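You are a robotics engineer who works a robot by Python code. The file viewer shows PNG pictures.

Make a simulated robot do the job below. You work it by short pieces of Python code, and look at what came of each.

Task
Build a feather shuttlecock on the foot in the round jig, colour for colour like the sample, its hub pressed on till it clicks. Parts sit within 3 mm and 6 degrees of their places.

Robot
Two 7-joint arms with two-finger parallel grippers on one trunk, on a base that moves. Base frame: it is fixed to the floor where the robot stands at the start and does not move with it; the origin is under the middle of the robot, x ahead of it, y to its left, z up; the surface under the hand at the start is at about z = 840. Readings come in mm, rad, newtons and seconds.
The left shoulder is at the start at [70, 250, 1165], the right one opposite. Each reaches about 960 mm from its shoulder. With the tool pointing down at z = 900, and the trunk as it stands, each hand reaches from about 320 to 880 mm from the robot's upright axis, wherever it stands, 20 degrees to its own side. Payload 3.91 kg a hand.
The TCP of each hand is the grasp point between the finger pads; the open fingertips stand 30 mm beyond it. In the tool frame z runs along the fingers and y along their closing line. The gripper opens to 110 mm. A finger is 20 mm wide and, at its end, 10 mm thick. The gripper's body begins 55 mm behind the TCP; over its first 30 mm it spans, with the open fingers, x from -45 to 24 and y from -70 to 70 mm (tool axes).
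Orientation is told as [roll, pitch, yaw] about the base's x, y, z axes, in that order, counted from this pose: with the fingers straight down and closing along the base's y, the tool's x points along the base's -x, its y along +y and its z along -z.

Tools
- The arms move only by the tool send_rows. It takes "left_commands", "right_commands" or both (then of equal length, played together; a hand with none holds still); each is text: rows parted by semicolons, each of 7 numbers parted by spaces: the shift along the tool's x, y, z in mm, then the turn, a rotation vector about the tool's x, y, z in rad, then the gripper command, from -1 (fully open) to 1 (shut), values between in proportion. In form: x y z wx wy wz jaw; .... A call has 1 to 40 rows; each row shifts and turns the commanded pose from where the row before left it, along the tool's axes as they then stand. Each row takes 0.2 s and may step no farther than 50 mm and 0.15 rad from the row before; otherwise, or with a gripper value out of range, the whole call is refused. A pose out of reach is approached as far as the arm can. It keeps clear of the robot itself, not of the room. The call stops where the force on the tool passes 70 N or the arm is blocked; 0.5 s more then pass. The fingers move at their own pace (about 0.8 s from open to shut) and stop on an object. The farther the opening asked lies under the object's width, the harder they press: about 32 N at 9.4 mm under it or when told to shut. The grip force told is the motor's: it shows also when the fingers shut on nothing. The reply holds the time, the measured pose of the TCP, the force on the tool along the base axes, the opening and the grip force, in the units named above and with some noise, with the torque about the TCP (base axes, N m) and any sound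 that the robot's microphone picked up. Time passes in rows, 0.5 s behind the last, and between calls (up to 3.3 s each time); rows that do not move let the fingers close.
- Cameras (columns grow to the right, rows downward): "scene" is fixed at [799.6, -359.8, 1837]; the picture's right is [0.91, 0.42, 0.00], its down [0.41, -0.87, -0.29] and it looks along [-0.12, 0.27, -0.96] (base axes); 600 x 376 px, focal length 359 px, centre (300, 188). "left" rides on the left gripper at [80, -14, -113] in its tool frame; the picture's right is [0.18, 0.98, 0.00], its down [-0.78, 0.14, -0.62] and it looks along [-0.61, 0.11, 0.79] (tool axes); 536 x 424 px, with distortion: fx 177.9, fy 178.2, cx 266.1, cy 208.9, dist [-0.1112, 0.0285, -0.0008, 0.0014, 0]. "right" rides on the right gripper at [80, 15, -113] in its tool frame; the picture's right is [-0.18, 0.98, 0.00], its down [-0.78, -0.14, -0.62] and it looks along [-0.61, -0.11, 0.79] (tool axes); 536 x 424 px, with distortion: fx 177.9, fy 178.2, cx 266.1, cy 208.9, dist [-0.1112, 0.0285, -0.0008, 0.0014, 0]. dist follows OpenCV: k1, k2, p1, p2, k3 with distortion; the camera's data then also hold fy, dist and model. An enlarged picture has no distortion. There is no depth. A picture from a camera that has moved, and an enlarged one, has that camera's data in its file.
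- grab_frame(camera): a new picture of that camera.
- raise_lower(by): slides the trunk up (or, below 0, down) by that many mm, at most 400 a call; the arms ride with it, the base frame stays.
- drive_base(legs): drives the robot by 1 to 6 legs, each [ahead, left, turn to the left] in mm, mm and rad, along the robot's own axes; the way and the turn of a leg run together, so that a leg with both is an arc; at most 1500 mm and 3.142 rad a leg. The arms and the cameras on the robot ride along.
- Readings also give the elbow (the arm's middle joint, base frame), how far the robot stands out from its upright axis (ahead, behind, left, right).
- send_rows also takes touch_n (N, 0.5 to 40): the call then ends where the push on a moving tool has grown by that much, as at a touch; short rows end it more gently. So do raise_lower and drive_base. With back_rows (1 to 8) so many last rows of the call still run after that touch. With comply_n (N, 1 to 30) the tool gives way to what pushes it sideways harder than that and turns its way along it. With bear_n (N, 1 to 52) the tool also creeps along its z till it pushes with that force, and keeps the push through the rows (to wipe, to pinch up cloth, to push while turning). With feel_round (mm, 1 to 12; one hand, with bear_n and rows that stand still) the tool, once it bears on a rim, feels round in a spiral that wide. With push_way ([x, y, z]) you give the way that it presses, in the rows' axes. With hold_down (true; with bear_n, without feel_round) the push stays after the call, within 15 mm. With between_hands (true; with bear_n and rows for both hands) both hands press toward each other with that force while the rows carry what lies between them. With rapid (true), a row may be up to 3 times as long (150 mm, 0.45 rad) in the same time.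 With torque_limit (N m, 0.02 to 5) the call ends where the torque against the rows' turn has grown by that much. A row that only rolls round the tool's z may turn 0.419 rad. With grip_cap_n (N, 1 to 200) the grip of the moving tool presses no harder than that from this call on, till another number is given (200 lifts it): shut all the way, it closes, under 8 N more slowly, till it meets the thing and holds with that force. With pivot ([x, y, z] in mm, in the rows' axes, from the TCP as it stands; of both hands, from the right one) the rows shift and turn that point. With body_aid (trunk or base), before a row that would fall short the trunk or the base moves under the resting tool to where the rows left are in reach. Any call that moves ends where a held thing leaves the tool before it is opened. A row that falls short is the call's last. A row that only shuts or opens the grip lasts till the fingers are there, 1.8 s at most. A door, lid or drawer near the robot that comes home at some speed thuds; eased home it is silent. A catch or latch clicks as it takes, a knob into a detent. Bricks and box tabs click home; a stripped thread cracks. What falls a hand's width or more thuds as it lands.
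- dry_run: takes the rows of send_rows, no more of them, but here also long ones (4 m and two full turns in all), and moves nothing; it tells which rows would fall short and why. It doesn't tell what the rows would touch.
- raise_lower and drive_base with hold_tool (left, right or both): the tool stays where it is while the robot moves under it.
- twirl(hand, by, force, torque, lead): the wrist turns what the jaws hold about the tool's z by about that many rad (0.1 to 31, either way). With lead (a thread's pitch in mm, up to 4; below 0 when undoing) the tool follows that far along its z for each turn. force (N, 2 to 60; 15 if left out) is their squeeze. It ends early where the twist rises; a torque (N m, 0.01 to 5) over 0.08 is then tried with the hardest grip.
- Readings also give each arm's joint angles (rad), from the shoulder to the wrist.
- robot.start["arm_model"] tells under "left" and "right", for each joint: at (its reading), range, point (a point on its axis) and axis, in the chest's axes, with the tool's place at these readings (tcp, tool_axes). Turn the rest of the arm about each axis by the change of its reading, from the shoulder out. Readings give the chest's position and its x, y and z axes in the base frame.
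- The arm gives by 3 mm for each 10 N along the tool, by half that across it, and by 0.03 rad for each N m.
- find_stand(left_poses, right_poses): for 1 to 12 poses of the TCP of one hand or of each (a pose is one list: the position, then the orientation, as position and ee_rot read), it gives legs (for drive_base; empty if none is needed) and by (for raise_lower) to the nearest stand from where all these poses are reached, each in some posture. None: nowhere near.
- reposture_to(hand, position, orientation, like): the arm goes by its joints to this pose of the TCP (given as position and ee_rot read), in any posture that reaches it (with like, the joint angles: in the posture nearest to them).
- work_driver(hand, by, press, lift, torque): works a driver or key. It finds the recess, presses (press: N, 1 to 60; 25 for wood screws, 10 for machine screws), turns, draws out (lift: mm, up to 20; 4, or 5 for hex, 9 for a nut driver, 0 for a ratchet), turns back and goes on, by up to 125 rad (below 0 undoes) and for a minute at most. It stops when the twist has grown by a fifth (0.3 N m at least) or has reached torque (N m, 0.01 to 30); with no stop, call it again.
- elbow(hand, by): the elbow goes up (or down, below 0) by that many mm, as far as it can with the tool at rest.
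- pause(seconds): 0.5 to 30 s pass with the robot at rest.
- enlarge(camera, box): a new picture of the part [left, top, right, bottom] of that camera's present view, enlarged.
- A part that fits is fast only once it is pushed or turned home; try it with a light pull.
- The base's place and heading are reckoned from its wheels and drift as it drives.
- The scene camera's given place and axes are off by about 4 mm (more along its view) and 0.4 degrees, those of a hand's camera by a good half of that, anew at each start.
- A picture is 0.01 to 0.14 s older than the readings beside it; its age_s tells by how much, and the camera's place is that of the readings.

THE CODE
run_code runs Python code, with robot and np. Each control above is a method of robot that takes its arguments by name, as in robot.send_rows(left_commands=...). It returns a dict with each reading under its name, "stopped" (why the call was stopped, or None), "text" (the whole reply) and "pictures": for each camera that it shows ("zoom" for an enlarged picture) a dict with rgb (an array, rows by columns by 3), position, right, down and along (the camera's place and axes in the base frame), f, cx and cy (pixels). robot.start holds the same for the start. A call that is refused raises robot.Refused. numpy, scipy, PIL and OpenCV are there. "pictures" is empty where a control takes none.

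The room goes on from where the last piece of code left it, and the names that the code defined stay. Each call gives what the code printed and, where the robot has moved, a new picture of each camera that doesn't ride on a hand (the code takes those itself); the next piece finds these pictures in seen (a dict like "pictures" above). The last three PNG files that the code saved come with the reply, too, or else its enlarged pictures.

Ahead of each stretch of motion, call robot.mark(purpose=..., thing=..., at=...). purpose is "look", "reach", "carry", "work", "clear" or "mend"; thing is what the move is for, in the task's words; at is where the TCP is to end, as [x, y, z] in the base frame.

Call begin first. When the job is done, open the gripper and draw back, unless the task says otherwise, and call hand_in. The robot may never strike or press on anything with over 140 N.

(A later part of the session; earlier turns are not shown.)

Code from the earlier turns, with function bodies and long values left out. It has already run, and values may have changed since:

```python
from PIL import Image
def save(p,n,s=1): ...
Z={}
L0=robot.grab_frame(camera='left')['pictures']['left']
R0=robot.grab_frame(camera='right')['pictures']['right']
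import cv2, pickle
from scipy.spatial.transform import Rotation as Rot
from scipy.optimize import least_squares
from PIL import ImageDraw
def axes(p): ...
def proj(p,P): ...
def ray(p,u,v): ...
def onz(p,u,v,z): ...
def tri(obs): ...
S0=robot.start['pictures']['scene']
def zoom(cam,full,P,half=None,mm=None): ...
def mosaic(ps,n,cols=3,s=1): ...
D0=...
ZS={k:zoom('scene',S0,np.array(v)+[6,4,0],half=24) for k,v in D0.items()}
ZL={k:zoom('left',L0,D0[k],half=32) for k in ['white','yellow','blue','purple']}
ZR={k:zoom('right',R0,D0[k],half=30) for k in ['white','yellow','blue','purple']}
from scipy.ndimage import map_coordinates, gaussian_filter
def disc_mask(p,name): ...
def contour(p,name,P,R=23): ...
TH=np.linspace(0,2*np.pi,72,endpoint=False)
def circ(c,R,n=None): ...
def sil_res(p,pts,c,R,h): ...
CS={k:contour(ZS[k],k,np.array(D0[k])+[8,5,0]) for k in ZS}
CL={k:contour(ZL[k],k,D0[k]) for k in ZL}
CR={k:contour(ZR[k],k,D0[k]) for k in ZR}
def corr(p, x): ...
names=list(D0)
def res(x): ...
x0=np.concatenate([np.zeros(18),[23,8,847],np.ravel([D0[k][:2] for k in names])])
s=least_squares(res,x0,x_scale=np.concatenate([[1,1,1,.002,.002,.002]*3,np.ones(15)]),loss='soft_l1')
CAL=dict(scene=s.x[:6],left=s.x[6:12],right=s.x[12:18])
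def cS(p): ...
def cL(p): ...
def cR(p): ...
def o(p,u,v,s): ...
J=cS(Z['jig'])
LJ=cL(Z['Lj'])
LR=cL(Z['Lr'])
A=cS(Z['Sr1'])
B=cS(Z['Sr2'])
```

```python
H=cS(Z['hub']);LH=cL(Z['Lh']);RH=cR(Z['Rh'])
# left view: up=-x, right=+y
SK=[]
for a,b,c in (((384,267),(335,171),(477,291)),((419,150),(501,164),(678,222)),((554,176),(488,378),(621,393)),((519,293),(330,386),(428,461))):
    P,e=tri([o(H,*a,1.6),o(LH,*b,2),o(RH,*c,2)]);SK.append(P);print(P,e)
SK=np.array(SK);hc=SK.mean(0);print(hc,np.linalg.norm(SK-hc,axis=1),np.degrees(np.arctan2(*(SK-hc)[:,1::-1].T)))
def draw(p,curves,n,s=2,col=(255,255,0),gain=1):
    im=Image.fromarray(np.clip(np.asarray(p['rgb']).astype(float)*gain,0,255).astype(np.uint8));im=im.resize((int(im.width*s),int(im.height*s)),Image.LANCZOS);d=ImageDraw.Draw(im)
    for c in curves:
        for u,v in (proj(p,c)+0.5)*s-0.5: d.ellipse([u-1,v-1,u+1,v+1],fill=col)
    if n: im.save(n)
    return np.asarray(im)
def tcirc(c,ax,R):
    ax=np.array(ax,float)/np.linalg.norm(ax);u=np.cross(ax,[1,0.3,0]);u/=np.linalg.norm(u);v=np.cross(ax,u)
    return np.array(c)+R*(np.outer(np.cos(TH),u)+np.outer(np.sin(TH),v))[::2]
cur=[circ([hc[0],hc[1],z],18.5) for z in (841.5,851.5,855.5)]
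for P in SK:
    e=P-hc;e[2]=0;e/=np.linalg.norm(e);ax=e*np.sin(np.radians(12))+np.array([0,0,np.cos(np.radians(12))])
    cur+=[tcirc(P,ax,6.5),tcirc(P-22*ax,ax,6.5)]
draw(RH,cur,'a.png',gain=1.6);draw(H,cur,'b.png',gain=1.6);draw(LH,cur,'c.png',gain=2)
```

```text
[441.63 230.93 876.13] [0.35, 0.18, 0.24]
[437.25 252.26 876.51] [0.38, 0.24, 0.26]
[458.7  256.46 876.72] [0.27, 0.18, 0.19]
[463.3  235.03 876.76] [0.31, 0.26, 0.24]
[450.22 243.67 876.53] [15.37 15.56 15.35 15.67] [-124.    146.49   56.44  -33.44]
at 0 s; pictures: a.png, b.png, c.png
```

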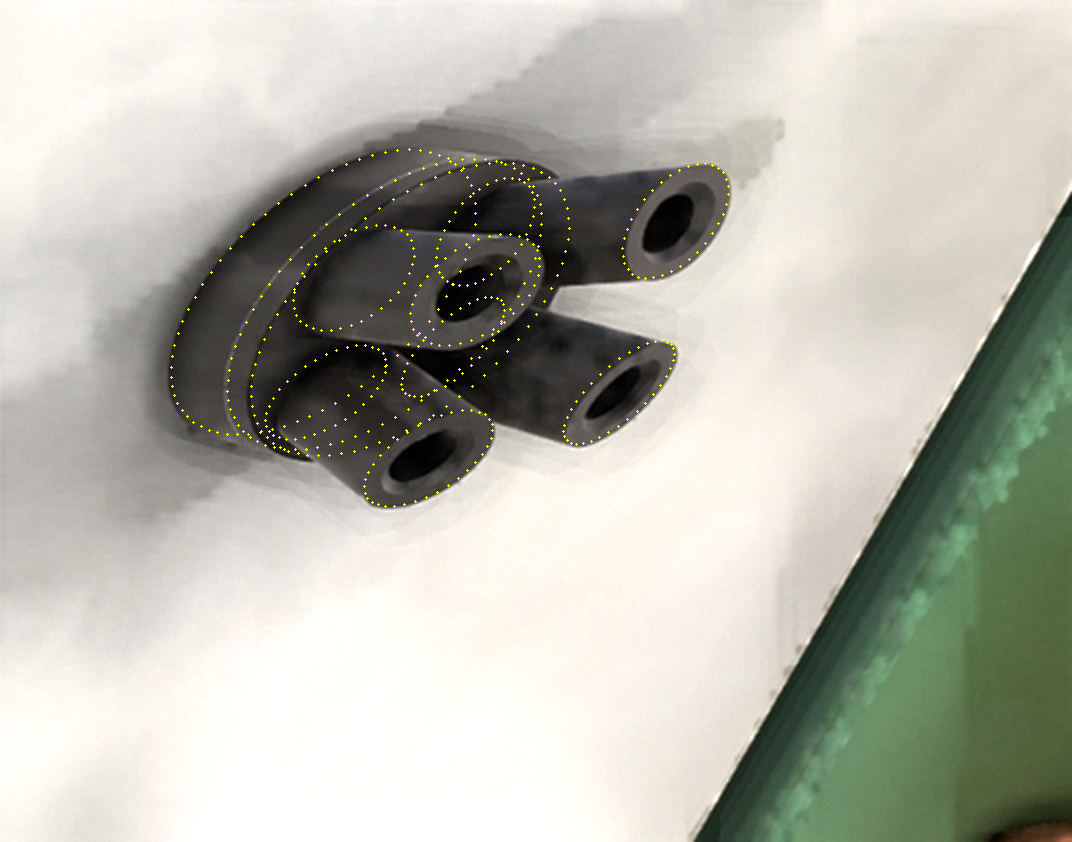

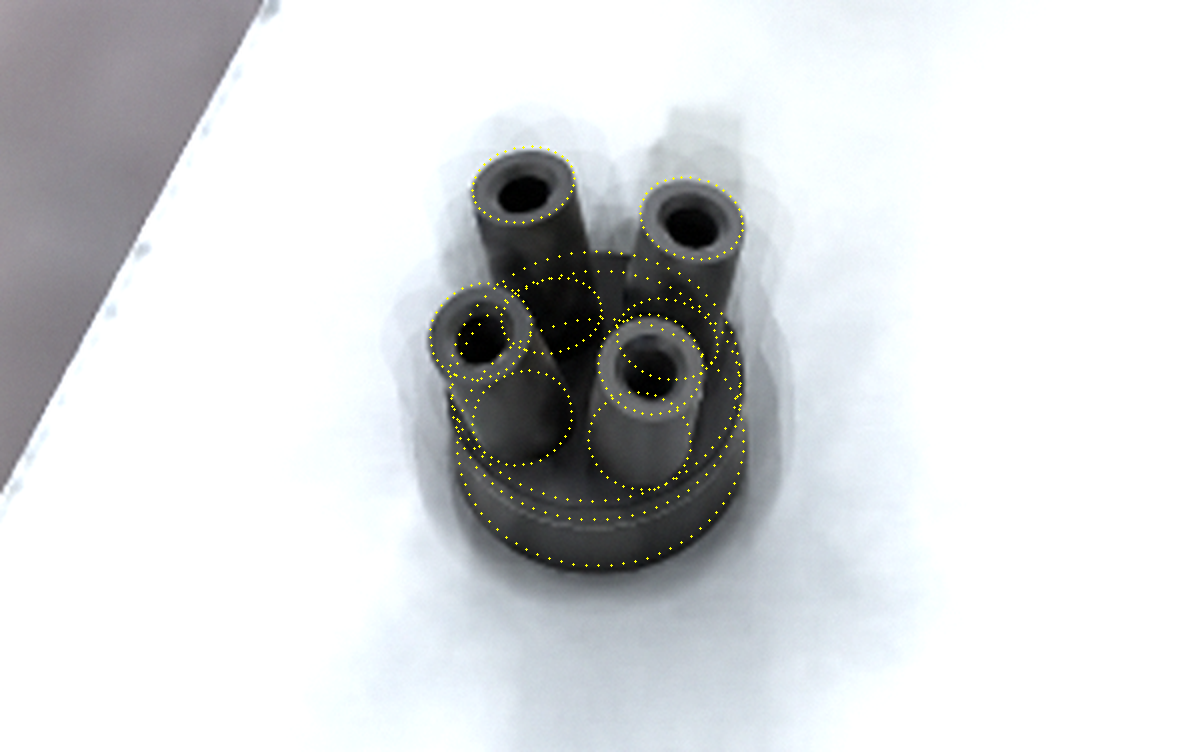

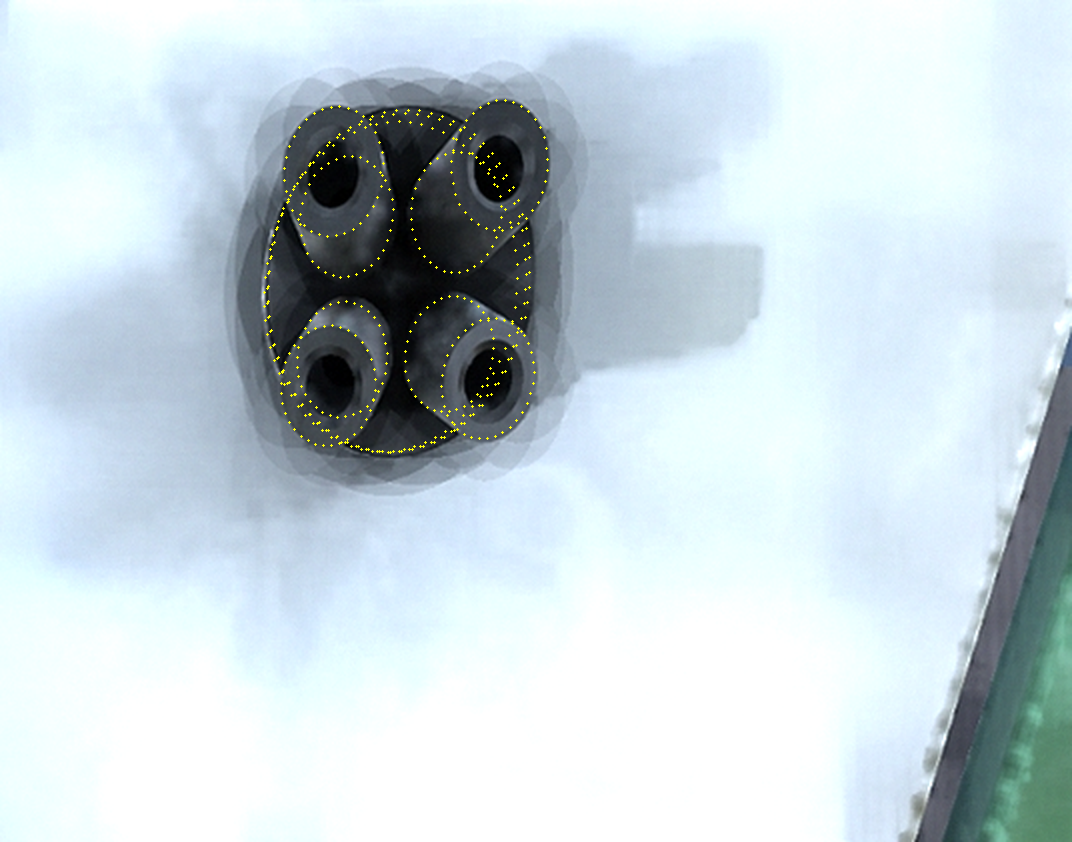

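```python
SP=cS(Z['samp']);LS=cL(Z['Ls']);SS=cS(Z['Ss'])
for a,b in (((167,535),(200,253)),((353,93),(767,318)),((776,245),(713,643))):
    print(tri([o(SP,*a,1.6),o(LS,*b,1.8)]))
# yellow top outline points
ys=[(412,280),(425,236),(455,200),(638,290),(625,330),(530,368),(460,348)]
yl=[(345,612),(372,570),(450,540),(520,560),(556,620)]
def rs(x):
    c=x[:3]
    return np.concatenate([sil_res(SP,(np.array(ys)+.5)/1.6-.5,c,23.2,0),sil_res(LS,(np.array(yl)+.5)/1.8-.5,c,23.2,0)])
s=least_squares(rs,[780,205,930]);print(s.x,s.fun)
sc=s.x
for uv in ((491,186),(557,117),(578,252)):
    P=onz(*o(SP,*uv,1.6),sc[2]+35);e=P-sc;print(P,np.linalg.norm(e[:2]),np.degrees(np.arctan2(e[1],e[0])))
cur=[circ(sc-[0,0,k*7.5],23.2) for k in range(5)]
draw(SP,cur,'a.png');draw(LS,cur,'b.png')
```

```text
(array([757.24, 133.55, 891.24]), [0.22, 0.22])
(array([753.88, 253.11, 890.05]), [0.43, 0.43])
(array([852.92, 256.43, 889.99]), [0.17, 0.17])
[805.41 195.98 941.09] [ 5.66 -0.2  -2.65 -1.85  0.39 -0.91  2.64 -4.23 -7.11 -1.23  0.2  -3.14]
[790.98 188.89 976.09] 16.075401676079146 -153.8443543810777
[797.47 209.33 976.09] 15.528214574156971 120.7502312060094
[812.3  182.18 976.09] 15.421659045527447 -63.461386855610655
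at 0 s; pictures: a.png, b.png
```

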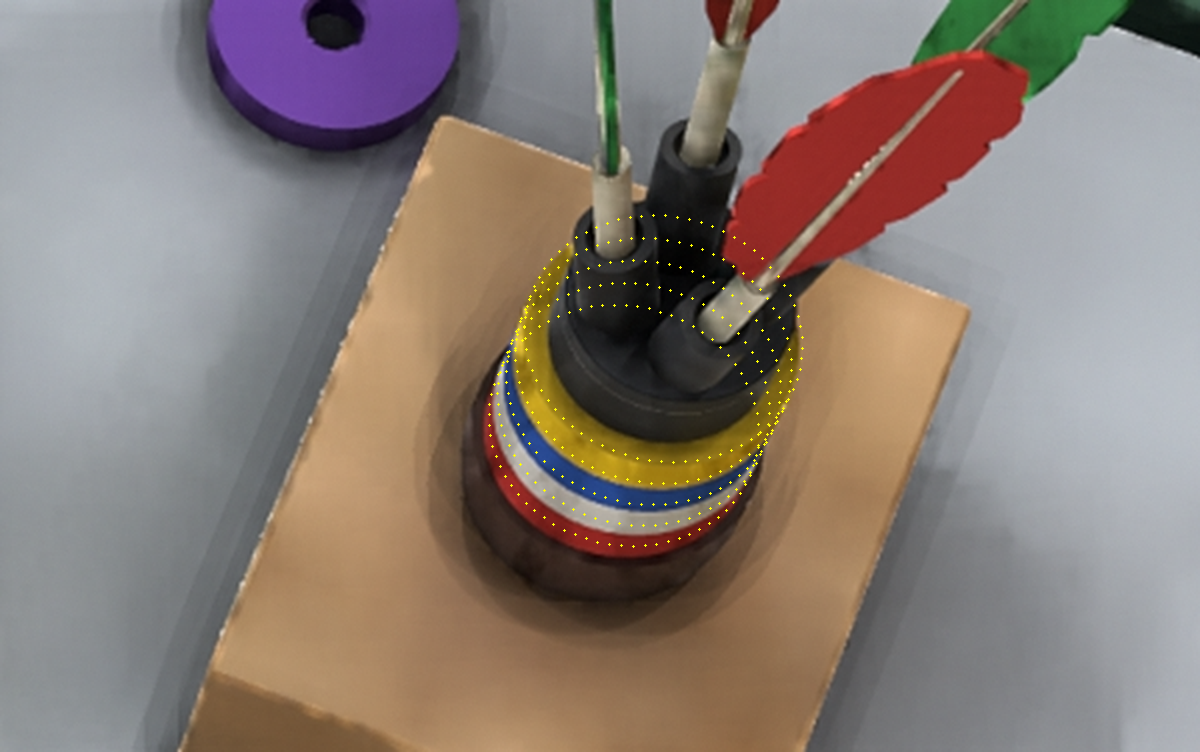

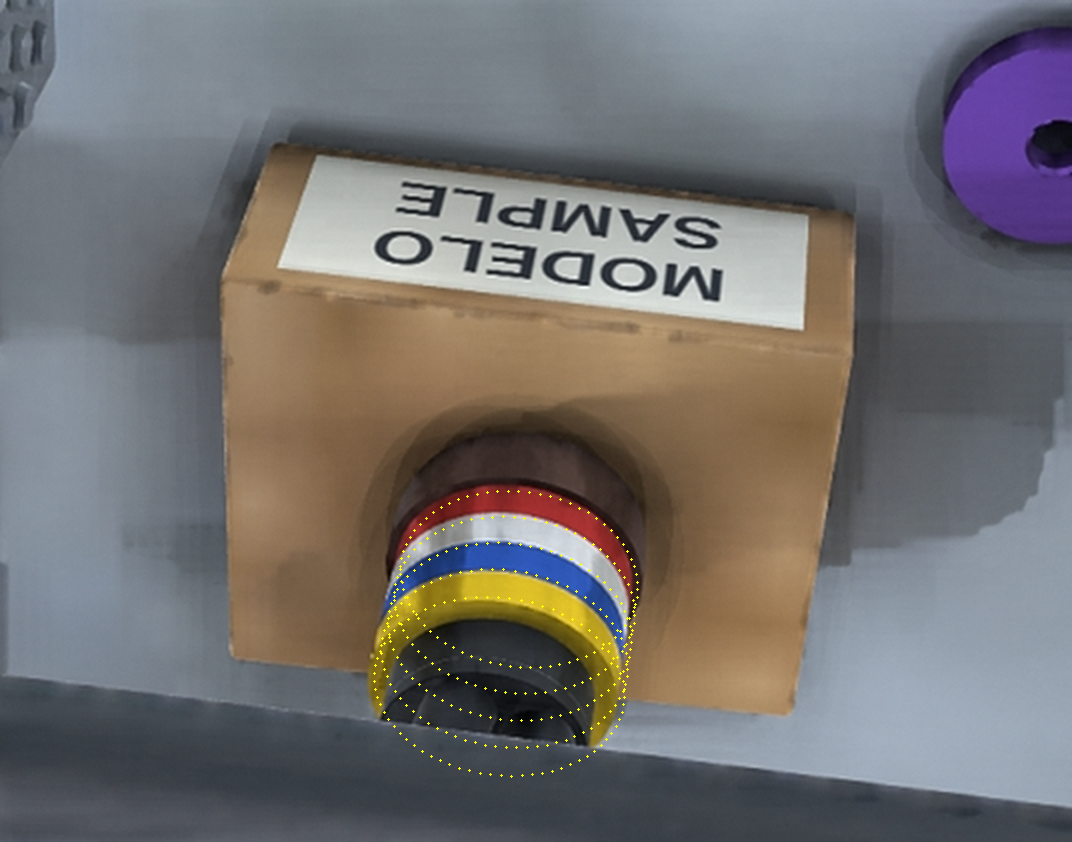

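```python
g=robot.grab_frame(camera='right');print(g['text']);print(g.keys());print(g['pictures']['right']['position'])
g=robot.grab_frame(camera='right');print(g['pictures']['right']['position'])
RD=np.diag([-1.,1,-1])
def RM(rpy): return Rot.from_euler('xyz',rpy).as_matrix()@RD
def RPY(R): return Rot.from_matrix(R@RD).as_euler('xyz')
def Ryaw(d): return RM([0,0,np.radians(d)])
def jaw(w): return float(np.clip(1-w/55.,-1,1))
from scipy.interpolate import PchipInterpolator
def plan(p0,R0_,w0,way,n=None,vmax=42,wmax=0.13):
    """way: list of (p,R,width); smooth path with eased speed. returns list of (p,R,w)"""
    P=[np.array(p0,float)]+[np.array(w[0],float) for w in way];Rs=[R0_]+[w[1] for w in way];W=[w0]+[w[2] for w in way]
    rv=[np.zeros(3)]
    seg=[Rot.from_matrix(Rs[i+1]@Rs[i].T).as_rotvec() for i in range(len(way))]
    L=[max(np.linalg.norm(P[i+1]-P[i]),np.linalg.norm(seg[i])*vmax/wmax,1e-3) for i in range(len(way))]
    s=np.concatenate([[0],np.cumsum(L)])
    f=PchipInterpolator(s,np.array(P),axis=0)
    def at(t):
        i=min(max(np.searchsorted(s,t)-1,0),len(way)-1);a=(t-s[i])/L[i]
        return f(t),Rot.from_rotvec(seg[i]*a).as_matrix()@Rs[i],W[i]+(W[i+1]-W[i])*a
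    N=n or max(2,int(np.ceil(s[-1]/vmax))+2)
    while True:
        k=np.arange(N)+0.5;v=np.minimum(1,np.minimum(k,N-k)/2.2);t=np.cumsum(v)/v.sum()*s[-1]
        out=[at(x) for x in t]
        pp=np.array([P[0]]+[q[0] for q in out])
        if n or np.linalg.norm(np.diff(pp,axis=0),axis=1).max()<49: return out
        N+=1
def rows(p0,R0_,poses):
    o_=[];p,R=np.array(p0,float),R0_
    for q,Q,w in poses:
        d=R.T@(q-p);r=Rot.from_matrix(R.T@Q).as_rotvec()
        o_.append('%.3f %.3f %.3f %.5f %.5f %.5f %.4f'%(*d,*r,jaw(w)));p,R=q,Q
    return '; '.join(o_)
ST=dict(robot.start)
def meas(h): return np.array(ST[h+'_position'],float),RM(ST[h+'_ee_rot'])
p,R=meas('right')
red=np.array([804.2,-88.9,873])
ps=plan(p,R,110,[(red+[-60,0,215],Ryaw(-80),72),(red+[0,0,150],Ryaw(-88),72),(red,Ryaw(-88),72)])
print(len(ps))
d=robot.dry_run(right_commands=rows(p,R,ps));print(d)
```

```text
taken
dict_keys(['stopped', 'text', 'taken', 'pictures'])
[ 321.9 -121.3 1228.4]
[ 321.9 -121.3 1228.4]
19
{'stopped': None, 'text': 'every row is in reach', 'every row is in reach': '', 'pictures': {}}
at 0 s; pictures: scene
```

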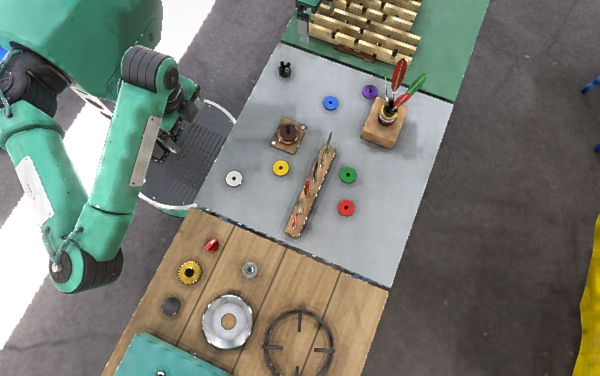

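```python
CMD={h:(*meas(h),110.) for h in('left','right')}
LOG=[]
def show(r,hs):
    for h in hs:
        print(h,np.array(r[h+'_position']),'rpy',np.degrees(r[h+'_ee_rot']),'F',r[h+'_wrist_force'],'M',r[h+'_moment'],'w',r[h+'_grip_width'],'gf',r[h+'_grip_force'],'elbow',r[h+'_elbow'],'q',r[h+'_joint angles'])
        print('   meas-cmd',np.array(r[h+'_position'])-CMD[h][0],np.degrees(Rot.from_matrix(RM(r[h+'_ee_rot'])@CMD[h][1].T).as_rotvec()))
    print('t',r.get('clock'),'stopped',r['stopped'],{k:v for k,v in r.items() if k not in robot.start and k!='pictures'})
def send(**kw):
    global ST
    hs=[h for h in('left','right') if h in kw];a={}
    ps={h:kw.pop(h) for h in hs}
    for h in hs: a[h+'_commands']=rows(CMD[h][0],CMD[h][1],ps[h])
    r=robot.send_rows(**a,**kw);ST.update(r);LOG.append({k:v for k,v in r.items() if k!='pictures'})
    for h in hs: CMD[h]=ps[h][-1]
    show(r,hs);return r
def P_(h,way,**k): return plan(*CMD[h],way,**k)
def snap(h):
    p=robot.grab_frame(camera=h)['pictures'][h];p['tcp']=meas(h);return p
tgt=np.array([804.2,-88.9,985])
ps=P_('right',[([700,-100,1095],Ryaw(-68),78),([790,-90,1050],Ryaw(-88),72),(tgt,Ryaw(-88),72)])
print(np.array([q[0] for q in ps]))
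robot.mark(purpose='reach',thing='red disc',at=[804,-89,873])
r=send(right=ps)
R1=snap('right');save(R1,'a.png',2)
p,R=meas('right');print(R.T@(R1['position']-p),R.T@axes(R1))
```

```text
[[ 408.18 -133.47 1114.29]
 [ 429.47 -130.97 1114.13]
 [ 460.82 -127.31 1113.55]
 [ 492.31 -123.66 1112.55]
 [ 523.93 -120.02 1111.11]
 [ 555.67 -116.37 1109.23]
 [ 587.52 -112.74 1106.89]
 [ 619.47 -109.1  1104.1 ]
 [ 651.51 -105.47 1100.84]
 [ 683.64 -101.84 1097.09]
 [ 717.27  -98.04 1091.56]
 [ 755.61  -93.67 1077.41]
 [ 785.36  -90.43 1056.51]
 [ 798.83  -89.3  1026.3 ]
 [ 803.81  -88.93  995.95]
 [ 804.2   -88.9   985.  ]]
right [806.5 -89.1 986.4] rpy [  0.     0.   -88.12] F [-0.3, -0.1, 0.5] M [-0.06, -0.01, 0.01] w 72.9 gf 0.0 elbow [468.2, -258.4, 1174.5] q [1.587, 0.07, -1.566, 0.597, -1.569, 1.583, -1.077]
   meas-cmd [ 2.3 -0.2  1.4] [ 0.    0.   -0.12]
t 3.8 stopped None {"right joints allow a turn about the tool's z of": [4.014, -1.92]}
[  80.38   14.24 -114.6 ] [[-0.18 -0.77 -0.61]
 [ 0.98 -0.14 -0.11]
 [ 0.   -0.62  0.79]]
at 4 s; pictures: scene, a.png
```

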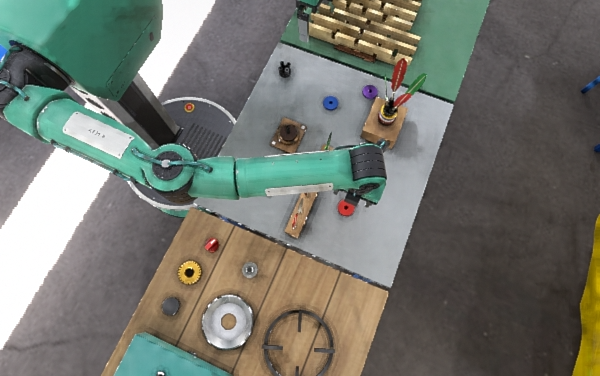

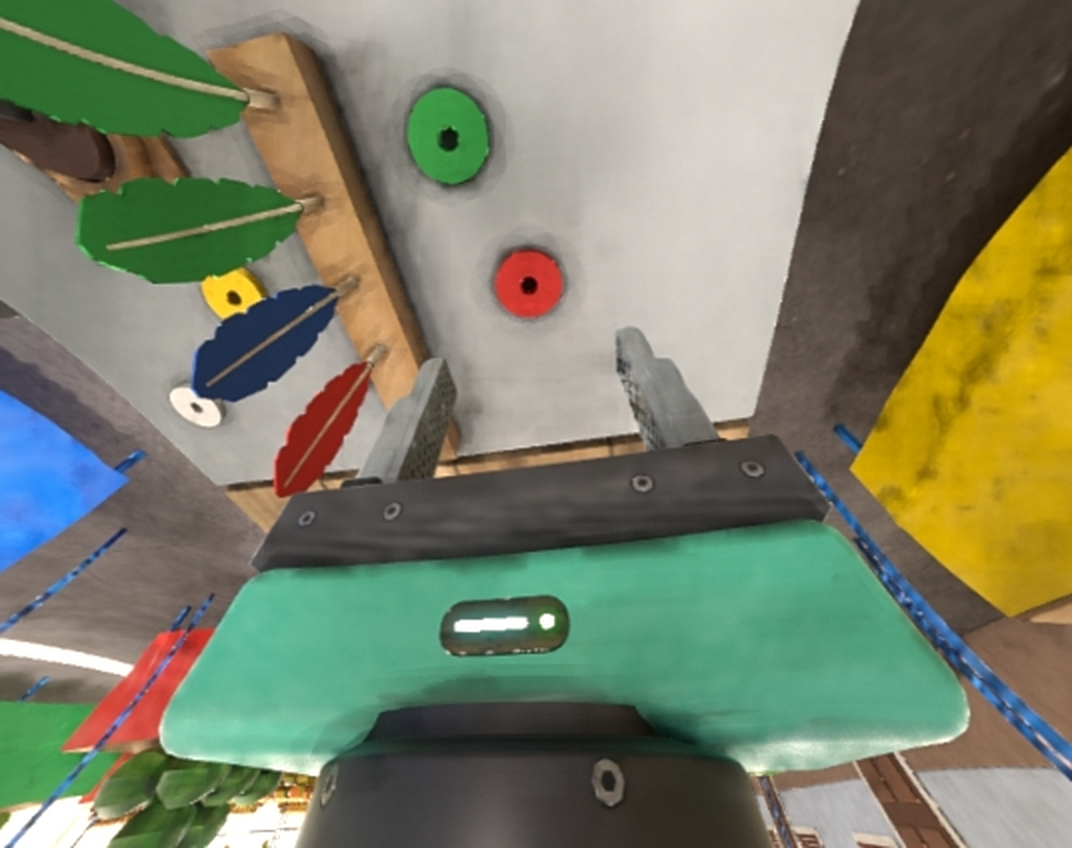

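```python
DP=dict(white=[472.85,-146.45,849],yellow=[582.7,-59,849],blue=[629.5,201.3,849],purple=[726,290.1,849],red=[804.2,-88.9,849],green=[771,4.15,849])
OBS=[]  # (cam, pic, disc, pts)
for cam,ZZ,CC in(('scene',ZS,CS),('left',ZL,CL),('right',ZR,CR)):
    for k in ZZ: OBS.append((cam,ZZ[k],k,CC[k]))
zz=[]
for k in('red','green'):
    z=zoom('right',R1,DP[k],half=36);zz.append(z);OBS.append(('right',z,k,contour(z,k,DP[k])))
PO=[]  # point obs (cam,pic,name,uv)
def addp(cam,p,name,u,v,s): PO.append((cam,p,name,np.array([(u+.5)/s-.5,(v+.5)/s-.5])))
for n,a,b in(('tip',(448,199),(367,461)),('scr1',(254,432),(249,205)),('scr2',(662,212),(702,601)),('jc1',(198,457),(198,135)),('jc3',(718,200),(750,651)),('jc4',(538,590),(287,582))):
    addp('scene',Z['jig'],n,*a,1.6);addp('left',Z['Lj'],n,*b,1.8)
for i,(a,b,c) in enumerate((((384,267),(335,171),(477,291)),((419,150),(501,164),(678,222)),((554,176),(488,378),(621,393)),((519,293),(330,386),(428,461)))):
    addp('scene',Z['hub'],'sk%d'%i,*a,1.6);addp('left',Z['Lh'],'sk%d'%i,*b,2);addp('right',Z['Rh'],'sk%d'%i,*c,2)
CAMS=['scene','left','right']
def BA(verbose=True):
    global PT
    pn=sorted({q[2] for q in PO})
    P0=[tri([(corr(q[1],CAL[q[0]]),*q[3]) for q in PO if q[2]==n])[0] for n in pn]
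    pics={}
    for q in OBS+PO:
        if q[0]!='scene': pics.setdefault(tuple(np.round(q[1]['position'],1)),len(pics))
    nd=len(names);npn=len(pn)
    def cam(q,x):
        c=corr(q[1],x[6*CAMS.index(q[0]):][:6])
        if q[0]!='scene':
            e=x[20+2*nd+3*npn+6*pics[tuple(np.round(q[1]['position'],1))]:][:6];c=corr(c,e)
        return c
    def res(x):
        R,z=x[18:20];r=[]
        for q in OBS:
            i=names.index(q[2]);r.append(sil_res(cam(q,x),q[3],[x[20+2*i],x[21+2*i],z],R,8 if q[2]!='white' else 0)/(4 if q[2]!='white' else 16))
        for q in PO:
            P=x[20+2*nd+3*pn.index(q[2]):][:3];r.append((proj(cam(q,x),P)[0]-q[3])/1.0)
        r+=[x[:3]/[3,3,5],x[3:6]/0.005,x[6:9]/1.7,x[9:12]/0.003,x[12:15]/1.7,x[15:18]/0.003]
        r.append((x[20+2*nd+3*npn:].reshape(-1,6)/[.3,.3,.3,.001,.001,.001]).ravel())
        return np.concatenate(r)
    x0=np.concatenate([CAL['scene'],CAL['left'],CAL['right'],[23,849],np.ravel([DP[k][:2] for k in names]),np.ravel(P0),np.zeros(6*len(pics))])
    s=least_squares(res,x0,x_scale='jac',loss='soft_l1',max_nfev=30);x=s.x
    for i,c in enumerate(CAMS): CAL[c]=x[6*i:6*i+6]
    for i,k in enumerate(names): DP[k]=np.array([x[20+2*i],x[21+2*i],x[19]])
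    PT={n:x[20+2*nd+3*i:][:3] for i,n in enumerate(pn)}
    if verbose:
        print(np.round(x[:18].reshape(3,6)*[1,1,1,1e3,1e3,1e3],2),'R,z',x[18:20]);print(DP);print(PT);print(np.round(x[20+2*nd+3*npn:].reshape(-1,6)*[1,1,1,1e3,1e3,1e3],2),s.cost)
print('before',[np.mean(sil_res(cR(q[1]),q[3],DP[q[2]],23.1,8)**2)**.5 for q in OBS[-2:]])
BA()
Z['Rg1']=robot.enlarge(camera='right',box=[0,0,170,125])['pictures']['zoom']
Z['Rg2']=robot.enlarge(camera='right',box=[25,60,180,180])['pictures']['zoom']
Z['Rr1']=robot.enlarge(camera='right',box=[105,160,225,255])['pictures']['zoom']
save(Z['Rg1'],'a.png',2);save(Z['Rg2'],'b.png',2);save(Z['Rr1'],'c.png',2)
```

```text
before [np.float64(4.121099634506537), np.float64(5.875610821922812)]
[[-1.46  0.67 -6.84 -0.47 -9.09  3.38]
 [-0.25 -0.23 -0.32  1.09 -0.65  0.9 ]
 [ 0.54  1.03  2.05 -4.72  4.9  -1.1 ]] R,z [ 23.12 850.7 ]
{'white': array([ 474.3 , -146.39,  850.7 ]), 'yellow': array([583.91, -59.22, 850.7 ]), 'blue': array([630.45, 200.71, 850.7 ]), 'purple': array([726.81, 289.52, 850.7 ]), 'red': array([805.08, -89.  , 850.7 ]), 'green': array([771.85,   3.98, 850.7 ])}
{'jc1': array([520.89,  -5.5 , 847.05]), 'jc3': array([597.2 ,  97.02, 847.27]), 'jc4': array([600.75,  -2.95, 847.98]), 'scr1': array([530.27,   3.64, 850.4 ]), 'scr2': array([587.8 ,  87.78, 850.3 ]), 'sk0': array([442.82, 230.33, 876.75]), 'sk1': array([438.4 , 251.65, 877.1 ]), 'sk2': array([459.84, 255.86, 877.38]), 'sk3': array([464.49, 234.4 , 877.41]), 'tip': array([559.  ,  45.77, 908.15])}
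[[-0.01 -0.01 -0.01  0.11 -0.07  0.1 ]
 [ 0.04  0.09 -0.06 -0.52  0.4  -0.07]
 [-0.02 -0.06  0.1   0.18 -0.09 -0.05]] 25.141339611245407
at 4 s; pictures: a.png, b.png, c.png
```

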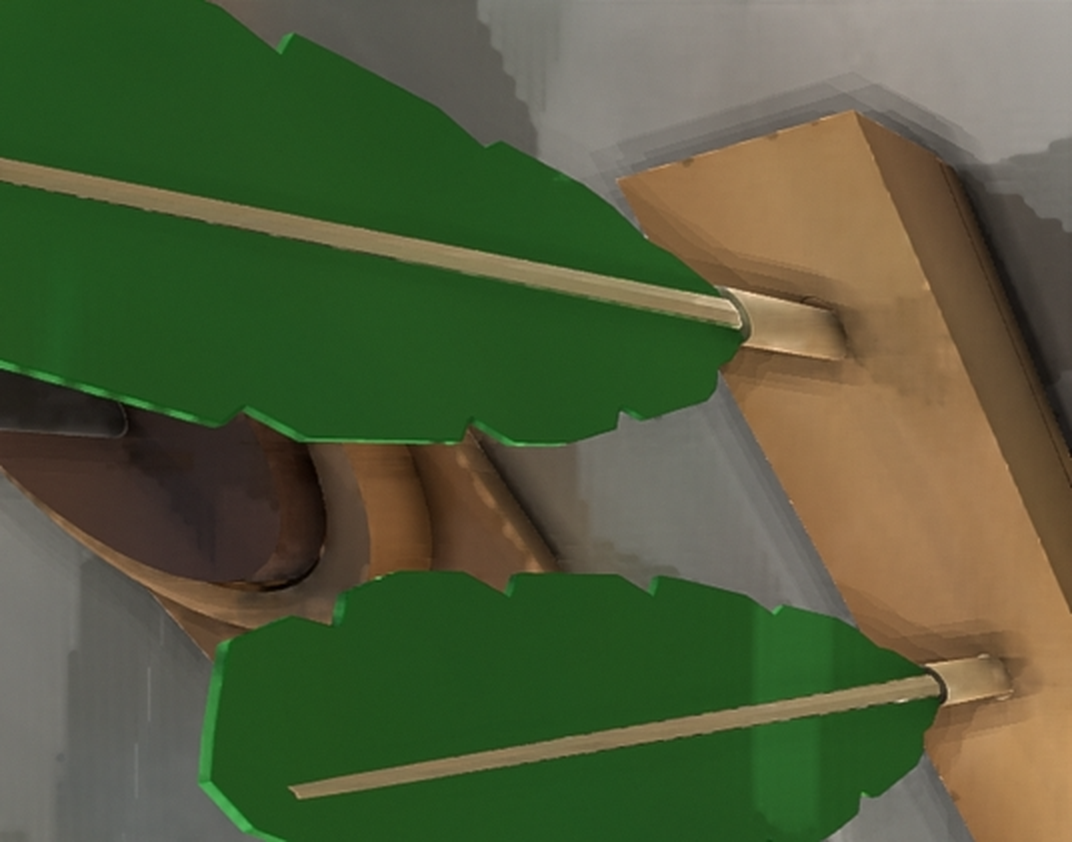

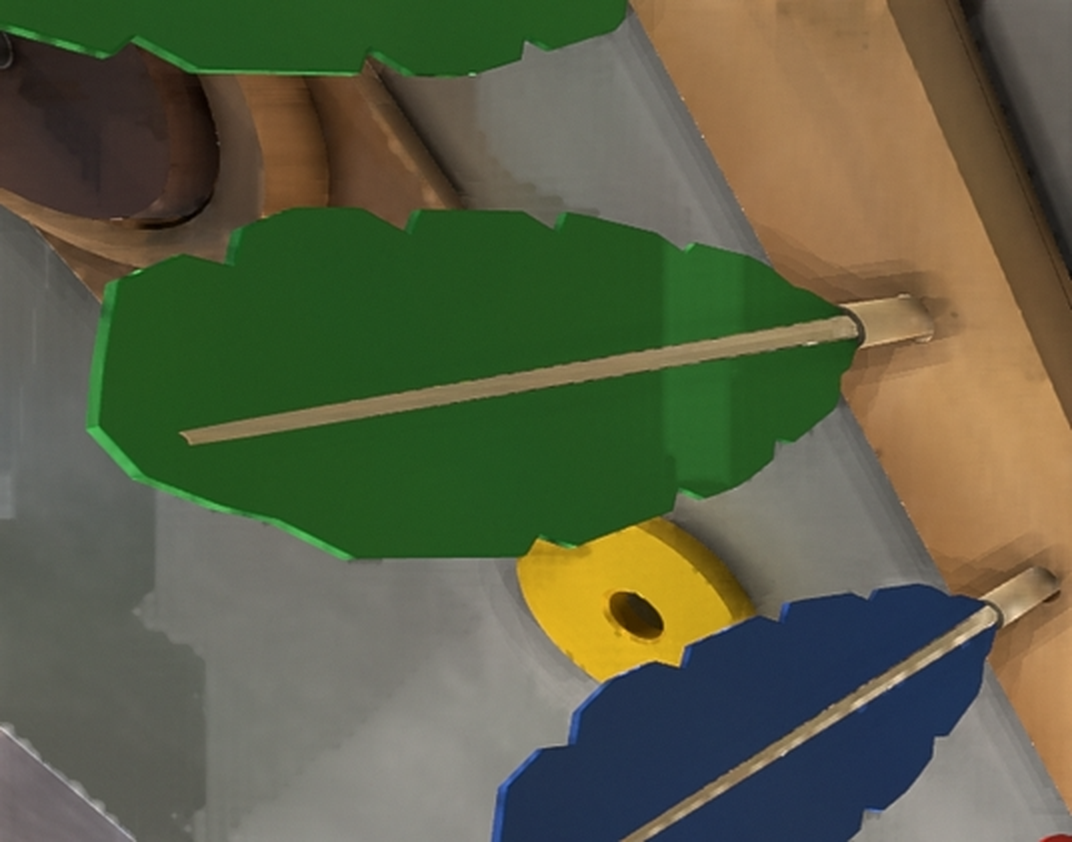

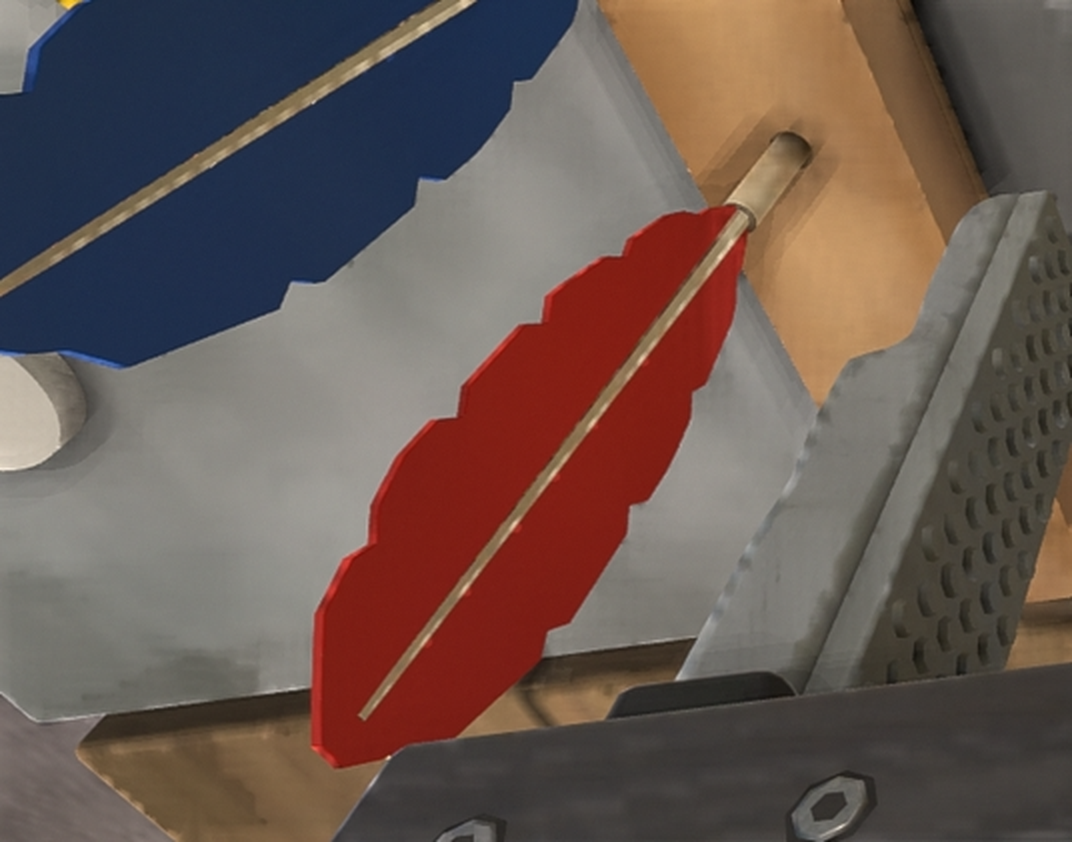

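```python
def off(h): return meas(h)[0]-CMD[h][0]
tgt=np.array([805.1,-89,874.5])-off('right')
r=send(right=P_('right',[(tgt,Ryaw(-88),66)],vmax=30))
R2=snap('right');p,R=meas('right');print(R.T@(R2['position']-p))
z=zoom('right',R2,DP['red'],half=70);save(z,'a.png',2);save(R2,'b.png',2)
```

```text
right [801.2 -91.9 874.7] rpy [  0.06  -0.11 -88.24] F [0.3, -0.2, 0.0] M [0.0, 0.03, 0.02] w 66.7 gf 0.1 elbow [467.0, -257.6, 1115.8] q [1.445, 0.066, -1.602, 0.581, -1.609, 1.438, -1.08]
   meas-cmd [-1.6 -3.1  1.6] [-0.11 -0.06 -0.24]
t 6.4 stopped None {"right joints allow a turn about the tool's z of": [4.014, -1.745]}
[  80.47   14.21 -115.05]
at 6 s; pictures: scene, a.png, b.png
```

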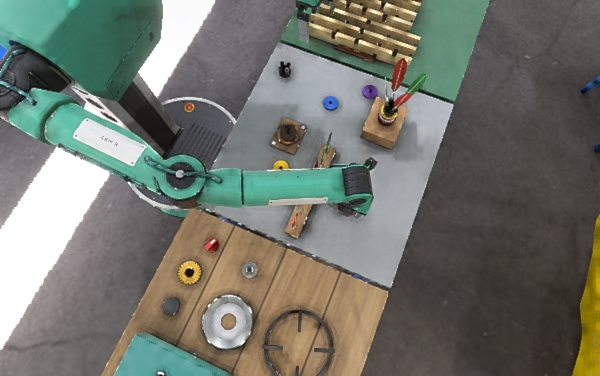

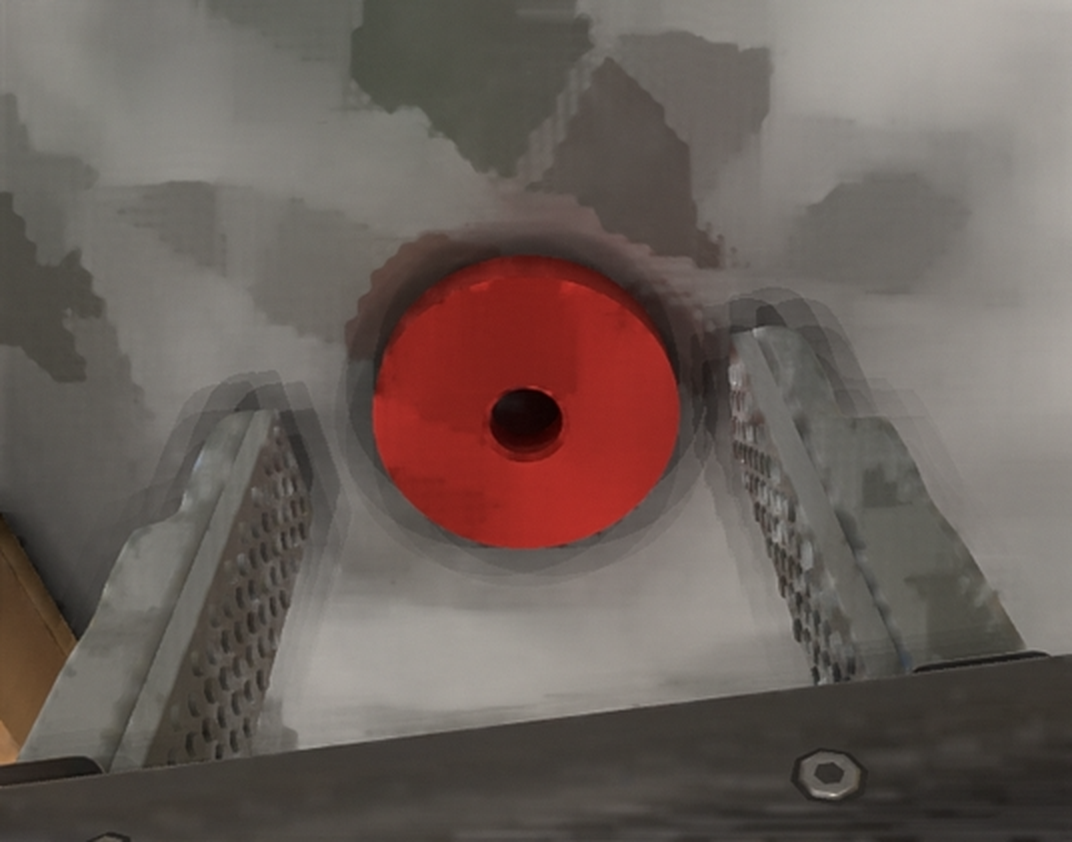

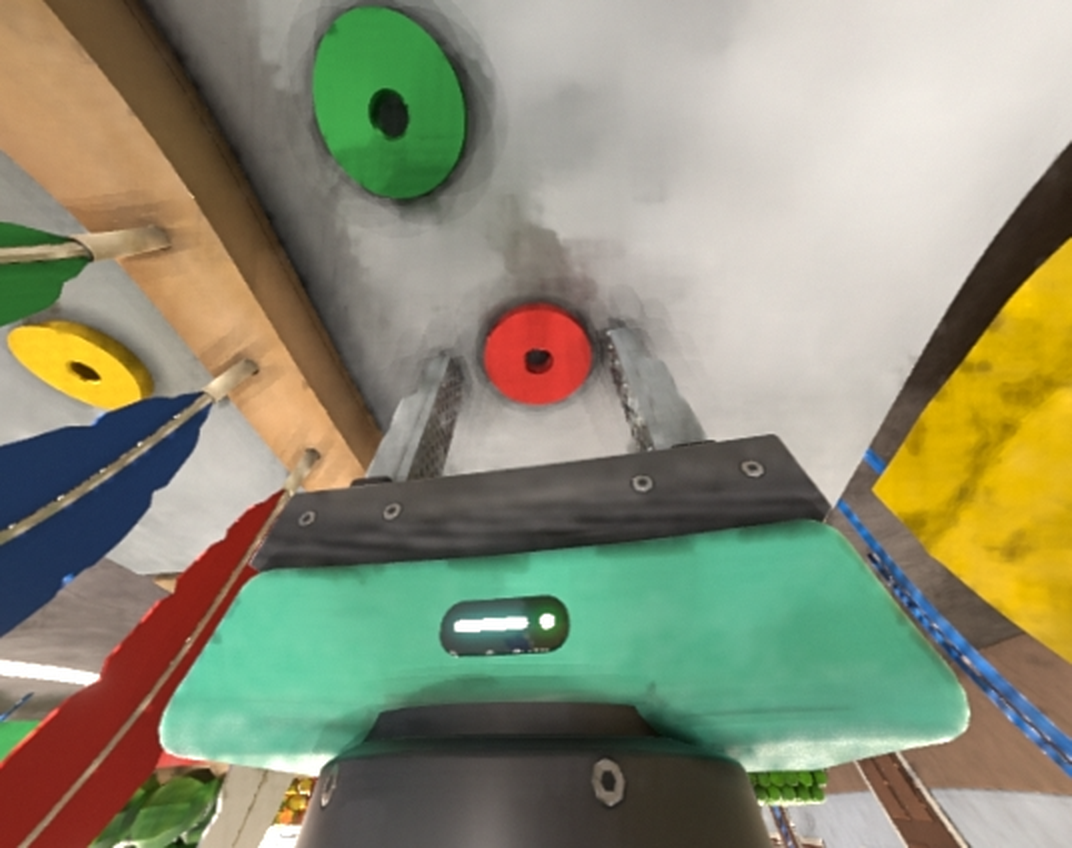

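```python
for l in [robot.start]+LOG: print({k:l[k] for k in('robot x, y, heading','chest position','chest axes','trunk travel left (down, up)','left_position','left_ee_rot') if k in l})
print(LOG[-1]['text'])
def fitdisc(p,pts,c0,R=23.1,h=8,fixz=None):
    if fixz is None:
        s=least_squares(lambda x:sil_res(p,pts,x,R,h),c0,loss='soft_l1');return s.x,np.std(s.fun)
    s=least_squares(lambda x:sil_res(p,pts,[*x,fixz],R,h),c0[:2],loss='soft_l1');return np.array([*s.x,fixz]),np.std(s.fun)
new=[]
for k,hf in(('red',45),('green',62),('yellow',45)):
    z=zoom('right',R2,DP[k],half=hf);c=contour(z,k,DP[k]);print(k,fitdisc(cR(z),c,DP[k]),fitdisc(cR(z),c,DP[k],fixz=850.7),DP[k]);new.append(('right',z,k,c))
```

```text
{'robot x, y, heading': [4.1, -1.3, -0.002], 'chest position': [4.6, 1.1, 1165.1], 'chest axes': [[1.0, 0.0, -0.0039], [0.0, 1.0, -0.0003], [0.0039, 0.0003, 1.0]], 'trunk travel left (down, up)': [-600.0, 340.0], 'left_position': [553.6, 225.8, 1157.3], 'left_ee_rot': [0.0, 0.002, 0.0]}
{'robot x, y, heading': [4.1, -1.3, -0.002], 'chest position': [4.8, 0.5, 1166.3], 'chest axes': [[1.0, 0.0, -0.0047], [0.0, 1.0, -0.0011], [0.0047, 0.0011, 1.0]], 'trunk travel left (down, up)': [-600.0, 340.0], 'left_position': [553.8, 226.6, 1157.8], 'left_ee_rot': [-0.002, 0.002, 0.0]}
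{'robot x, y, heading': [4.1, -1.3, -0.002], 'chest position': [4.9, 0.1, 1166.3], 'chest axes': [[1.0, 0.0, -0.0048], [0.0, 1.0, -0.0008], [0.0048, 0.0008, 1.0]], 'trunk travel left (down, up)': [-600.0, 340.0], 'left_position': [553.9, 226.2, 1157.7], 'left_ee_rot': [-0.002, 0.002, 0.0]}
clock: 6.4
left_position: [553.9, 226.2, 1157.7]
left_ee_rot: [-0.002, 0.002, 0.0]
left_wrist_force: [0.8, 0.3, 0.4]
left_moment: [0.05, 0.06, 0.05]
left_grip_width: 109.9
left_grip_force: 0.1
left_joint angles: [1.62, 0.754, -1.145, 1.792, -1.426, 2.007, -2.063]
left_elbow: [372.9, 511.8, 1191.6]
right_position: [801.2, -91.9, 874.7]
right_ee_rot: [0.001, -0.002, -1.54]
right_wrist_force: [0.3, -0.2, 0.0]
right_moment: [0.0, 0.03, 0.02]
right_grip_width: 66.7
right_grip_force: 0.1
right_joint angles: [1.445, 0.066, -1.602, 0.581, -1.609, 1.438, -1.08]
right_elbow: [467.0, -257.6, 1115.8]
right joints allow a turn about the tool's z of: [4.014, -1.745]
trunk travel left (down, up): [-600.0, 340.0]
robot x, y, heading: [4.1, -1.3, -0.002]
stands out: [858.0, 290.0, 595.0, 328.0]
chest position: [4.9, 0.1, 1166.3]
chest axes: [[1.0, 0.0, -0.0048], [0.0, 1.0, -0.0008], [0.0048, 0.0008, 1.0]]
red (array([804.85, -88.33, 853.53]), np.float64(0.474152690195316)) (array([804.68, -89.49, 850.7 ]), np.float64(1.1248167423004036)) [805.08 -89.   850.7 ]
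green (array([771.55,   4.01, 852.28]), np.float64(0.5869960132896254)) (array([771.08,   4.41, 850.7 ]), np.float64(0.8734419550919017)) [771.85   3.98 850.7 ]
yellow (array([583.43, -59.23, 852.35]), np.float64(2.907662479256419)) (array([580.71, -59.5 , 850.7 ]), np.float64(2.6351180660459423)) [583.91 -59.22 850.7 ]
at 6 s; pictures: 048_zoom.png, 049_zoom.png, 050_zoom.png
```

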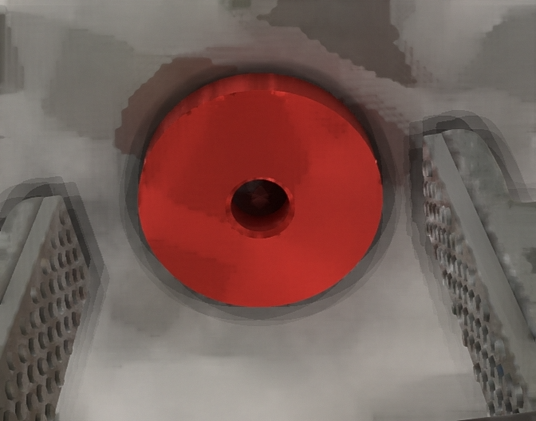

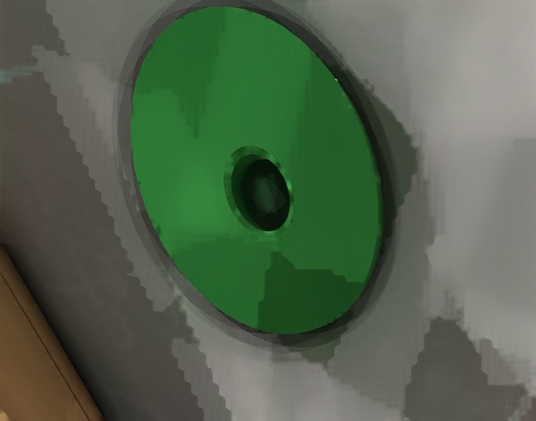

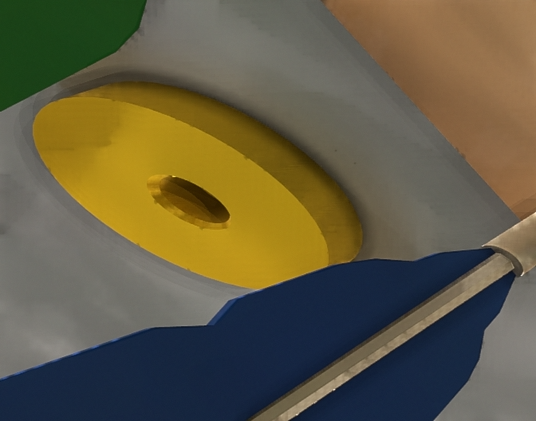

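```python
OBS+=new[:2];BA()
p,R=meas('right');d=DP['red']-p;d[2]=0;print(d)
c=CMD['right']
ps=[(c[0]+d*0.6,c[1],60),(c[0]+d,c[1],54),(c[0]+d,c[1],50),(c[0]+d,c[1],34),(c[0]+d,c[1],34)]
r=send(right=ps)
R3=snap('right');z=zoom('right',R3,DP['red'],half=45);c_=contour(z,'red',DP['red']);P,e=fitdisc(cR(z),c_,DP['red'],R=23.1);p,R=meas('right');print(P,e,R.T@(P-p),R.T@(R3['position']-p));save(z,'a.png',2)
```

```text
[[-1.78  0.69 -3.57 -0.52 -9.38  3.52]
 [-2.66 -0.15 -0.14  0.47 -1.5   0.49]
 [ 0.04  2.68  2.89 -4.3   4.38 -1.19]] R,z [ 22.98 853.31]
{'white': array([ 475.19, -147.09,  853.31]), 'yellow': array([584.2 , -60.44, 853.31]), 'blue': array([630.49, 197.98, 853.31]), 'purple': array([726.28, 286.24, 853.31]), 'red': array([804.09, -89.99, 853.31]), 'green': array([771.11,   2.27, 853.31])}
{'jc1': array([521.54,  -7.  , 849.63]), 'jc3': array([597.43,  94.91, 849.84]), 'jc4': array([600.95,  -4.49, 850.6 ]), 'scr1': array([530.87,   2.09, 852.95]), 'scr2': array([588.08,  85.73, 852.84]), 'sk0': array([443.95, 227.5 , 879.14]), 'sk1': array([439.57, 248.68, 879.49]), 'sk2': array([460.88, 252.86, 879.77]), 'sk3': array([465.5 , 231.53, 879.79]), 'tip': array([559.42,  43.99, 910.31])}
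[[-0.05 -0.   -0.    0.05 -0.15  0.05]
 [ 0.07  0.16 -0.09 -1.    0.78  0.09]
 [-0.15  0.06 -0.04  0.09 -0.4  -0.29]
 [ 0.07 -0.18  0.2   0.37  0.03  0.07]] 30.829892658950293
[2.89 1.91 0.  ]
right [805.1 -88.2 875.7] rpy [ -0.23  -0.23 -88.24] F [0.3, 0.4, 0.1] M [-0.02, -0.01, -0.03] w 43.8 gf 32.2 elbow [464.8, -243.2, 1116.8] q [1.443, 0.033, -1.602, 0.517, -1.607, 1.443, -1.114]
   meas-cmd [-0.59 -1.31  2.6 ] [-0.24  0.22 -0.24]
t 8.2 stopped None {'left_mean force': [-0.35, 0.07, -0.05], 'right_mean force': [-0.06, -0.25, 0.08], "right joints allow a turn about the tool's z of": [4.014, -1.745]}
[806.14 -89.42 853.98] 1.5923903946273121 [-1.16  1.09 21.72] [  80.     15.44 -112.18]
at 8 s; pictures: scene, a.png
```

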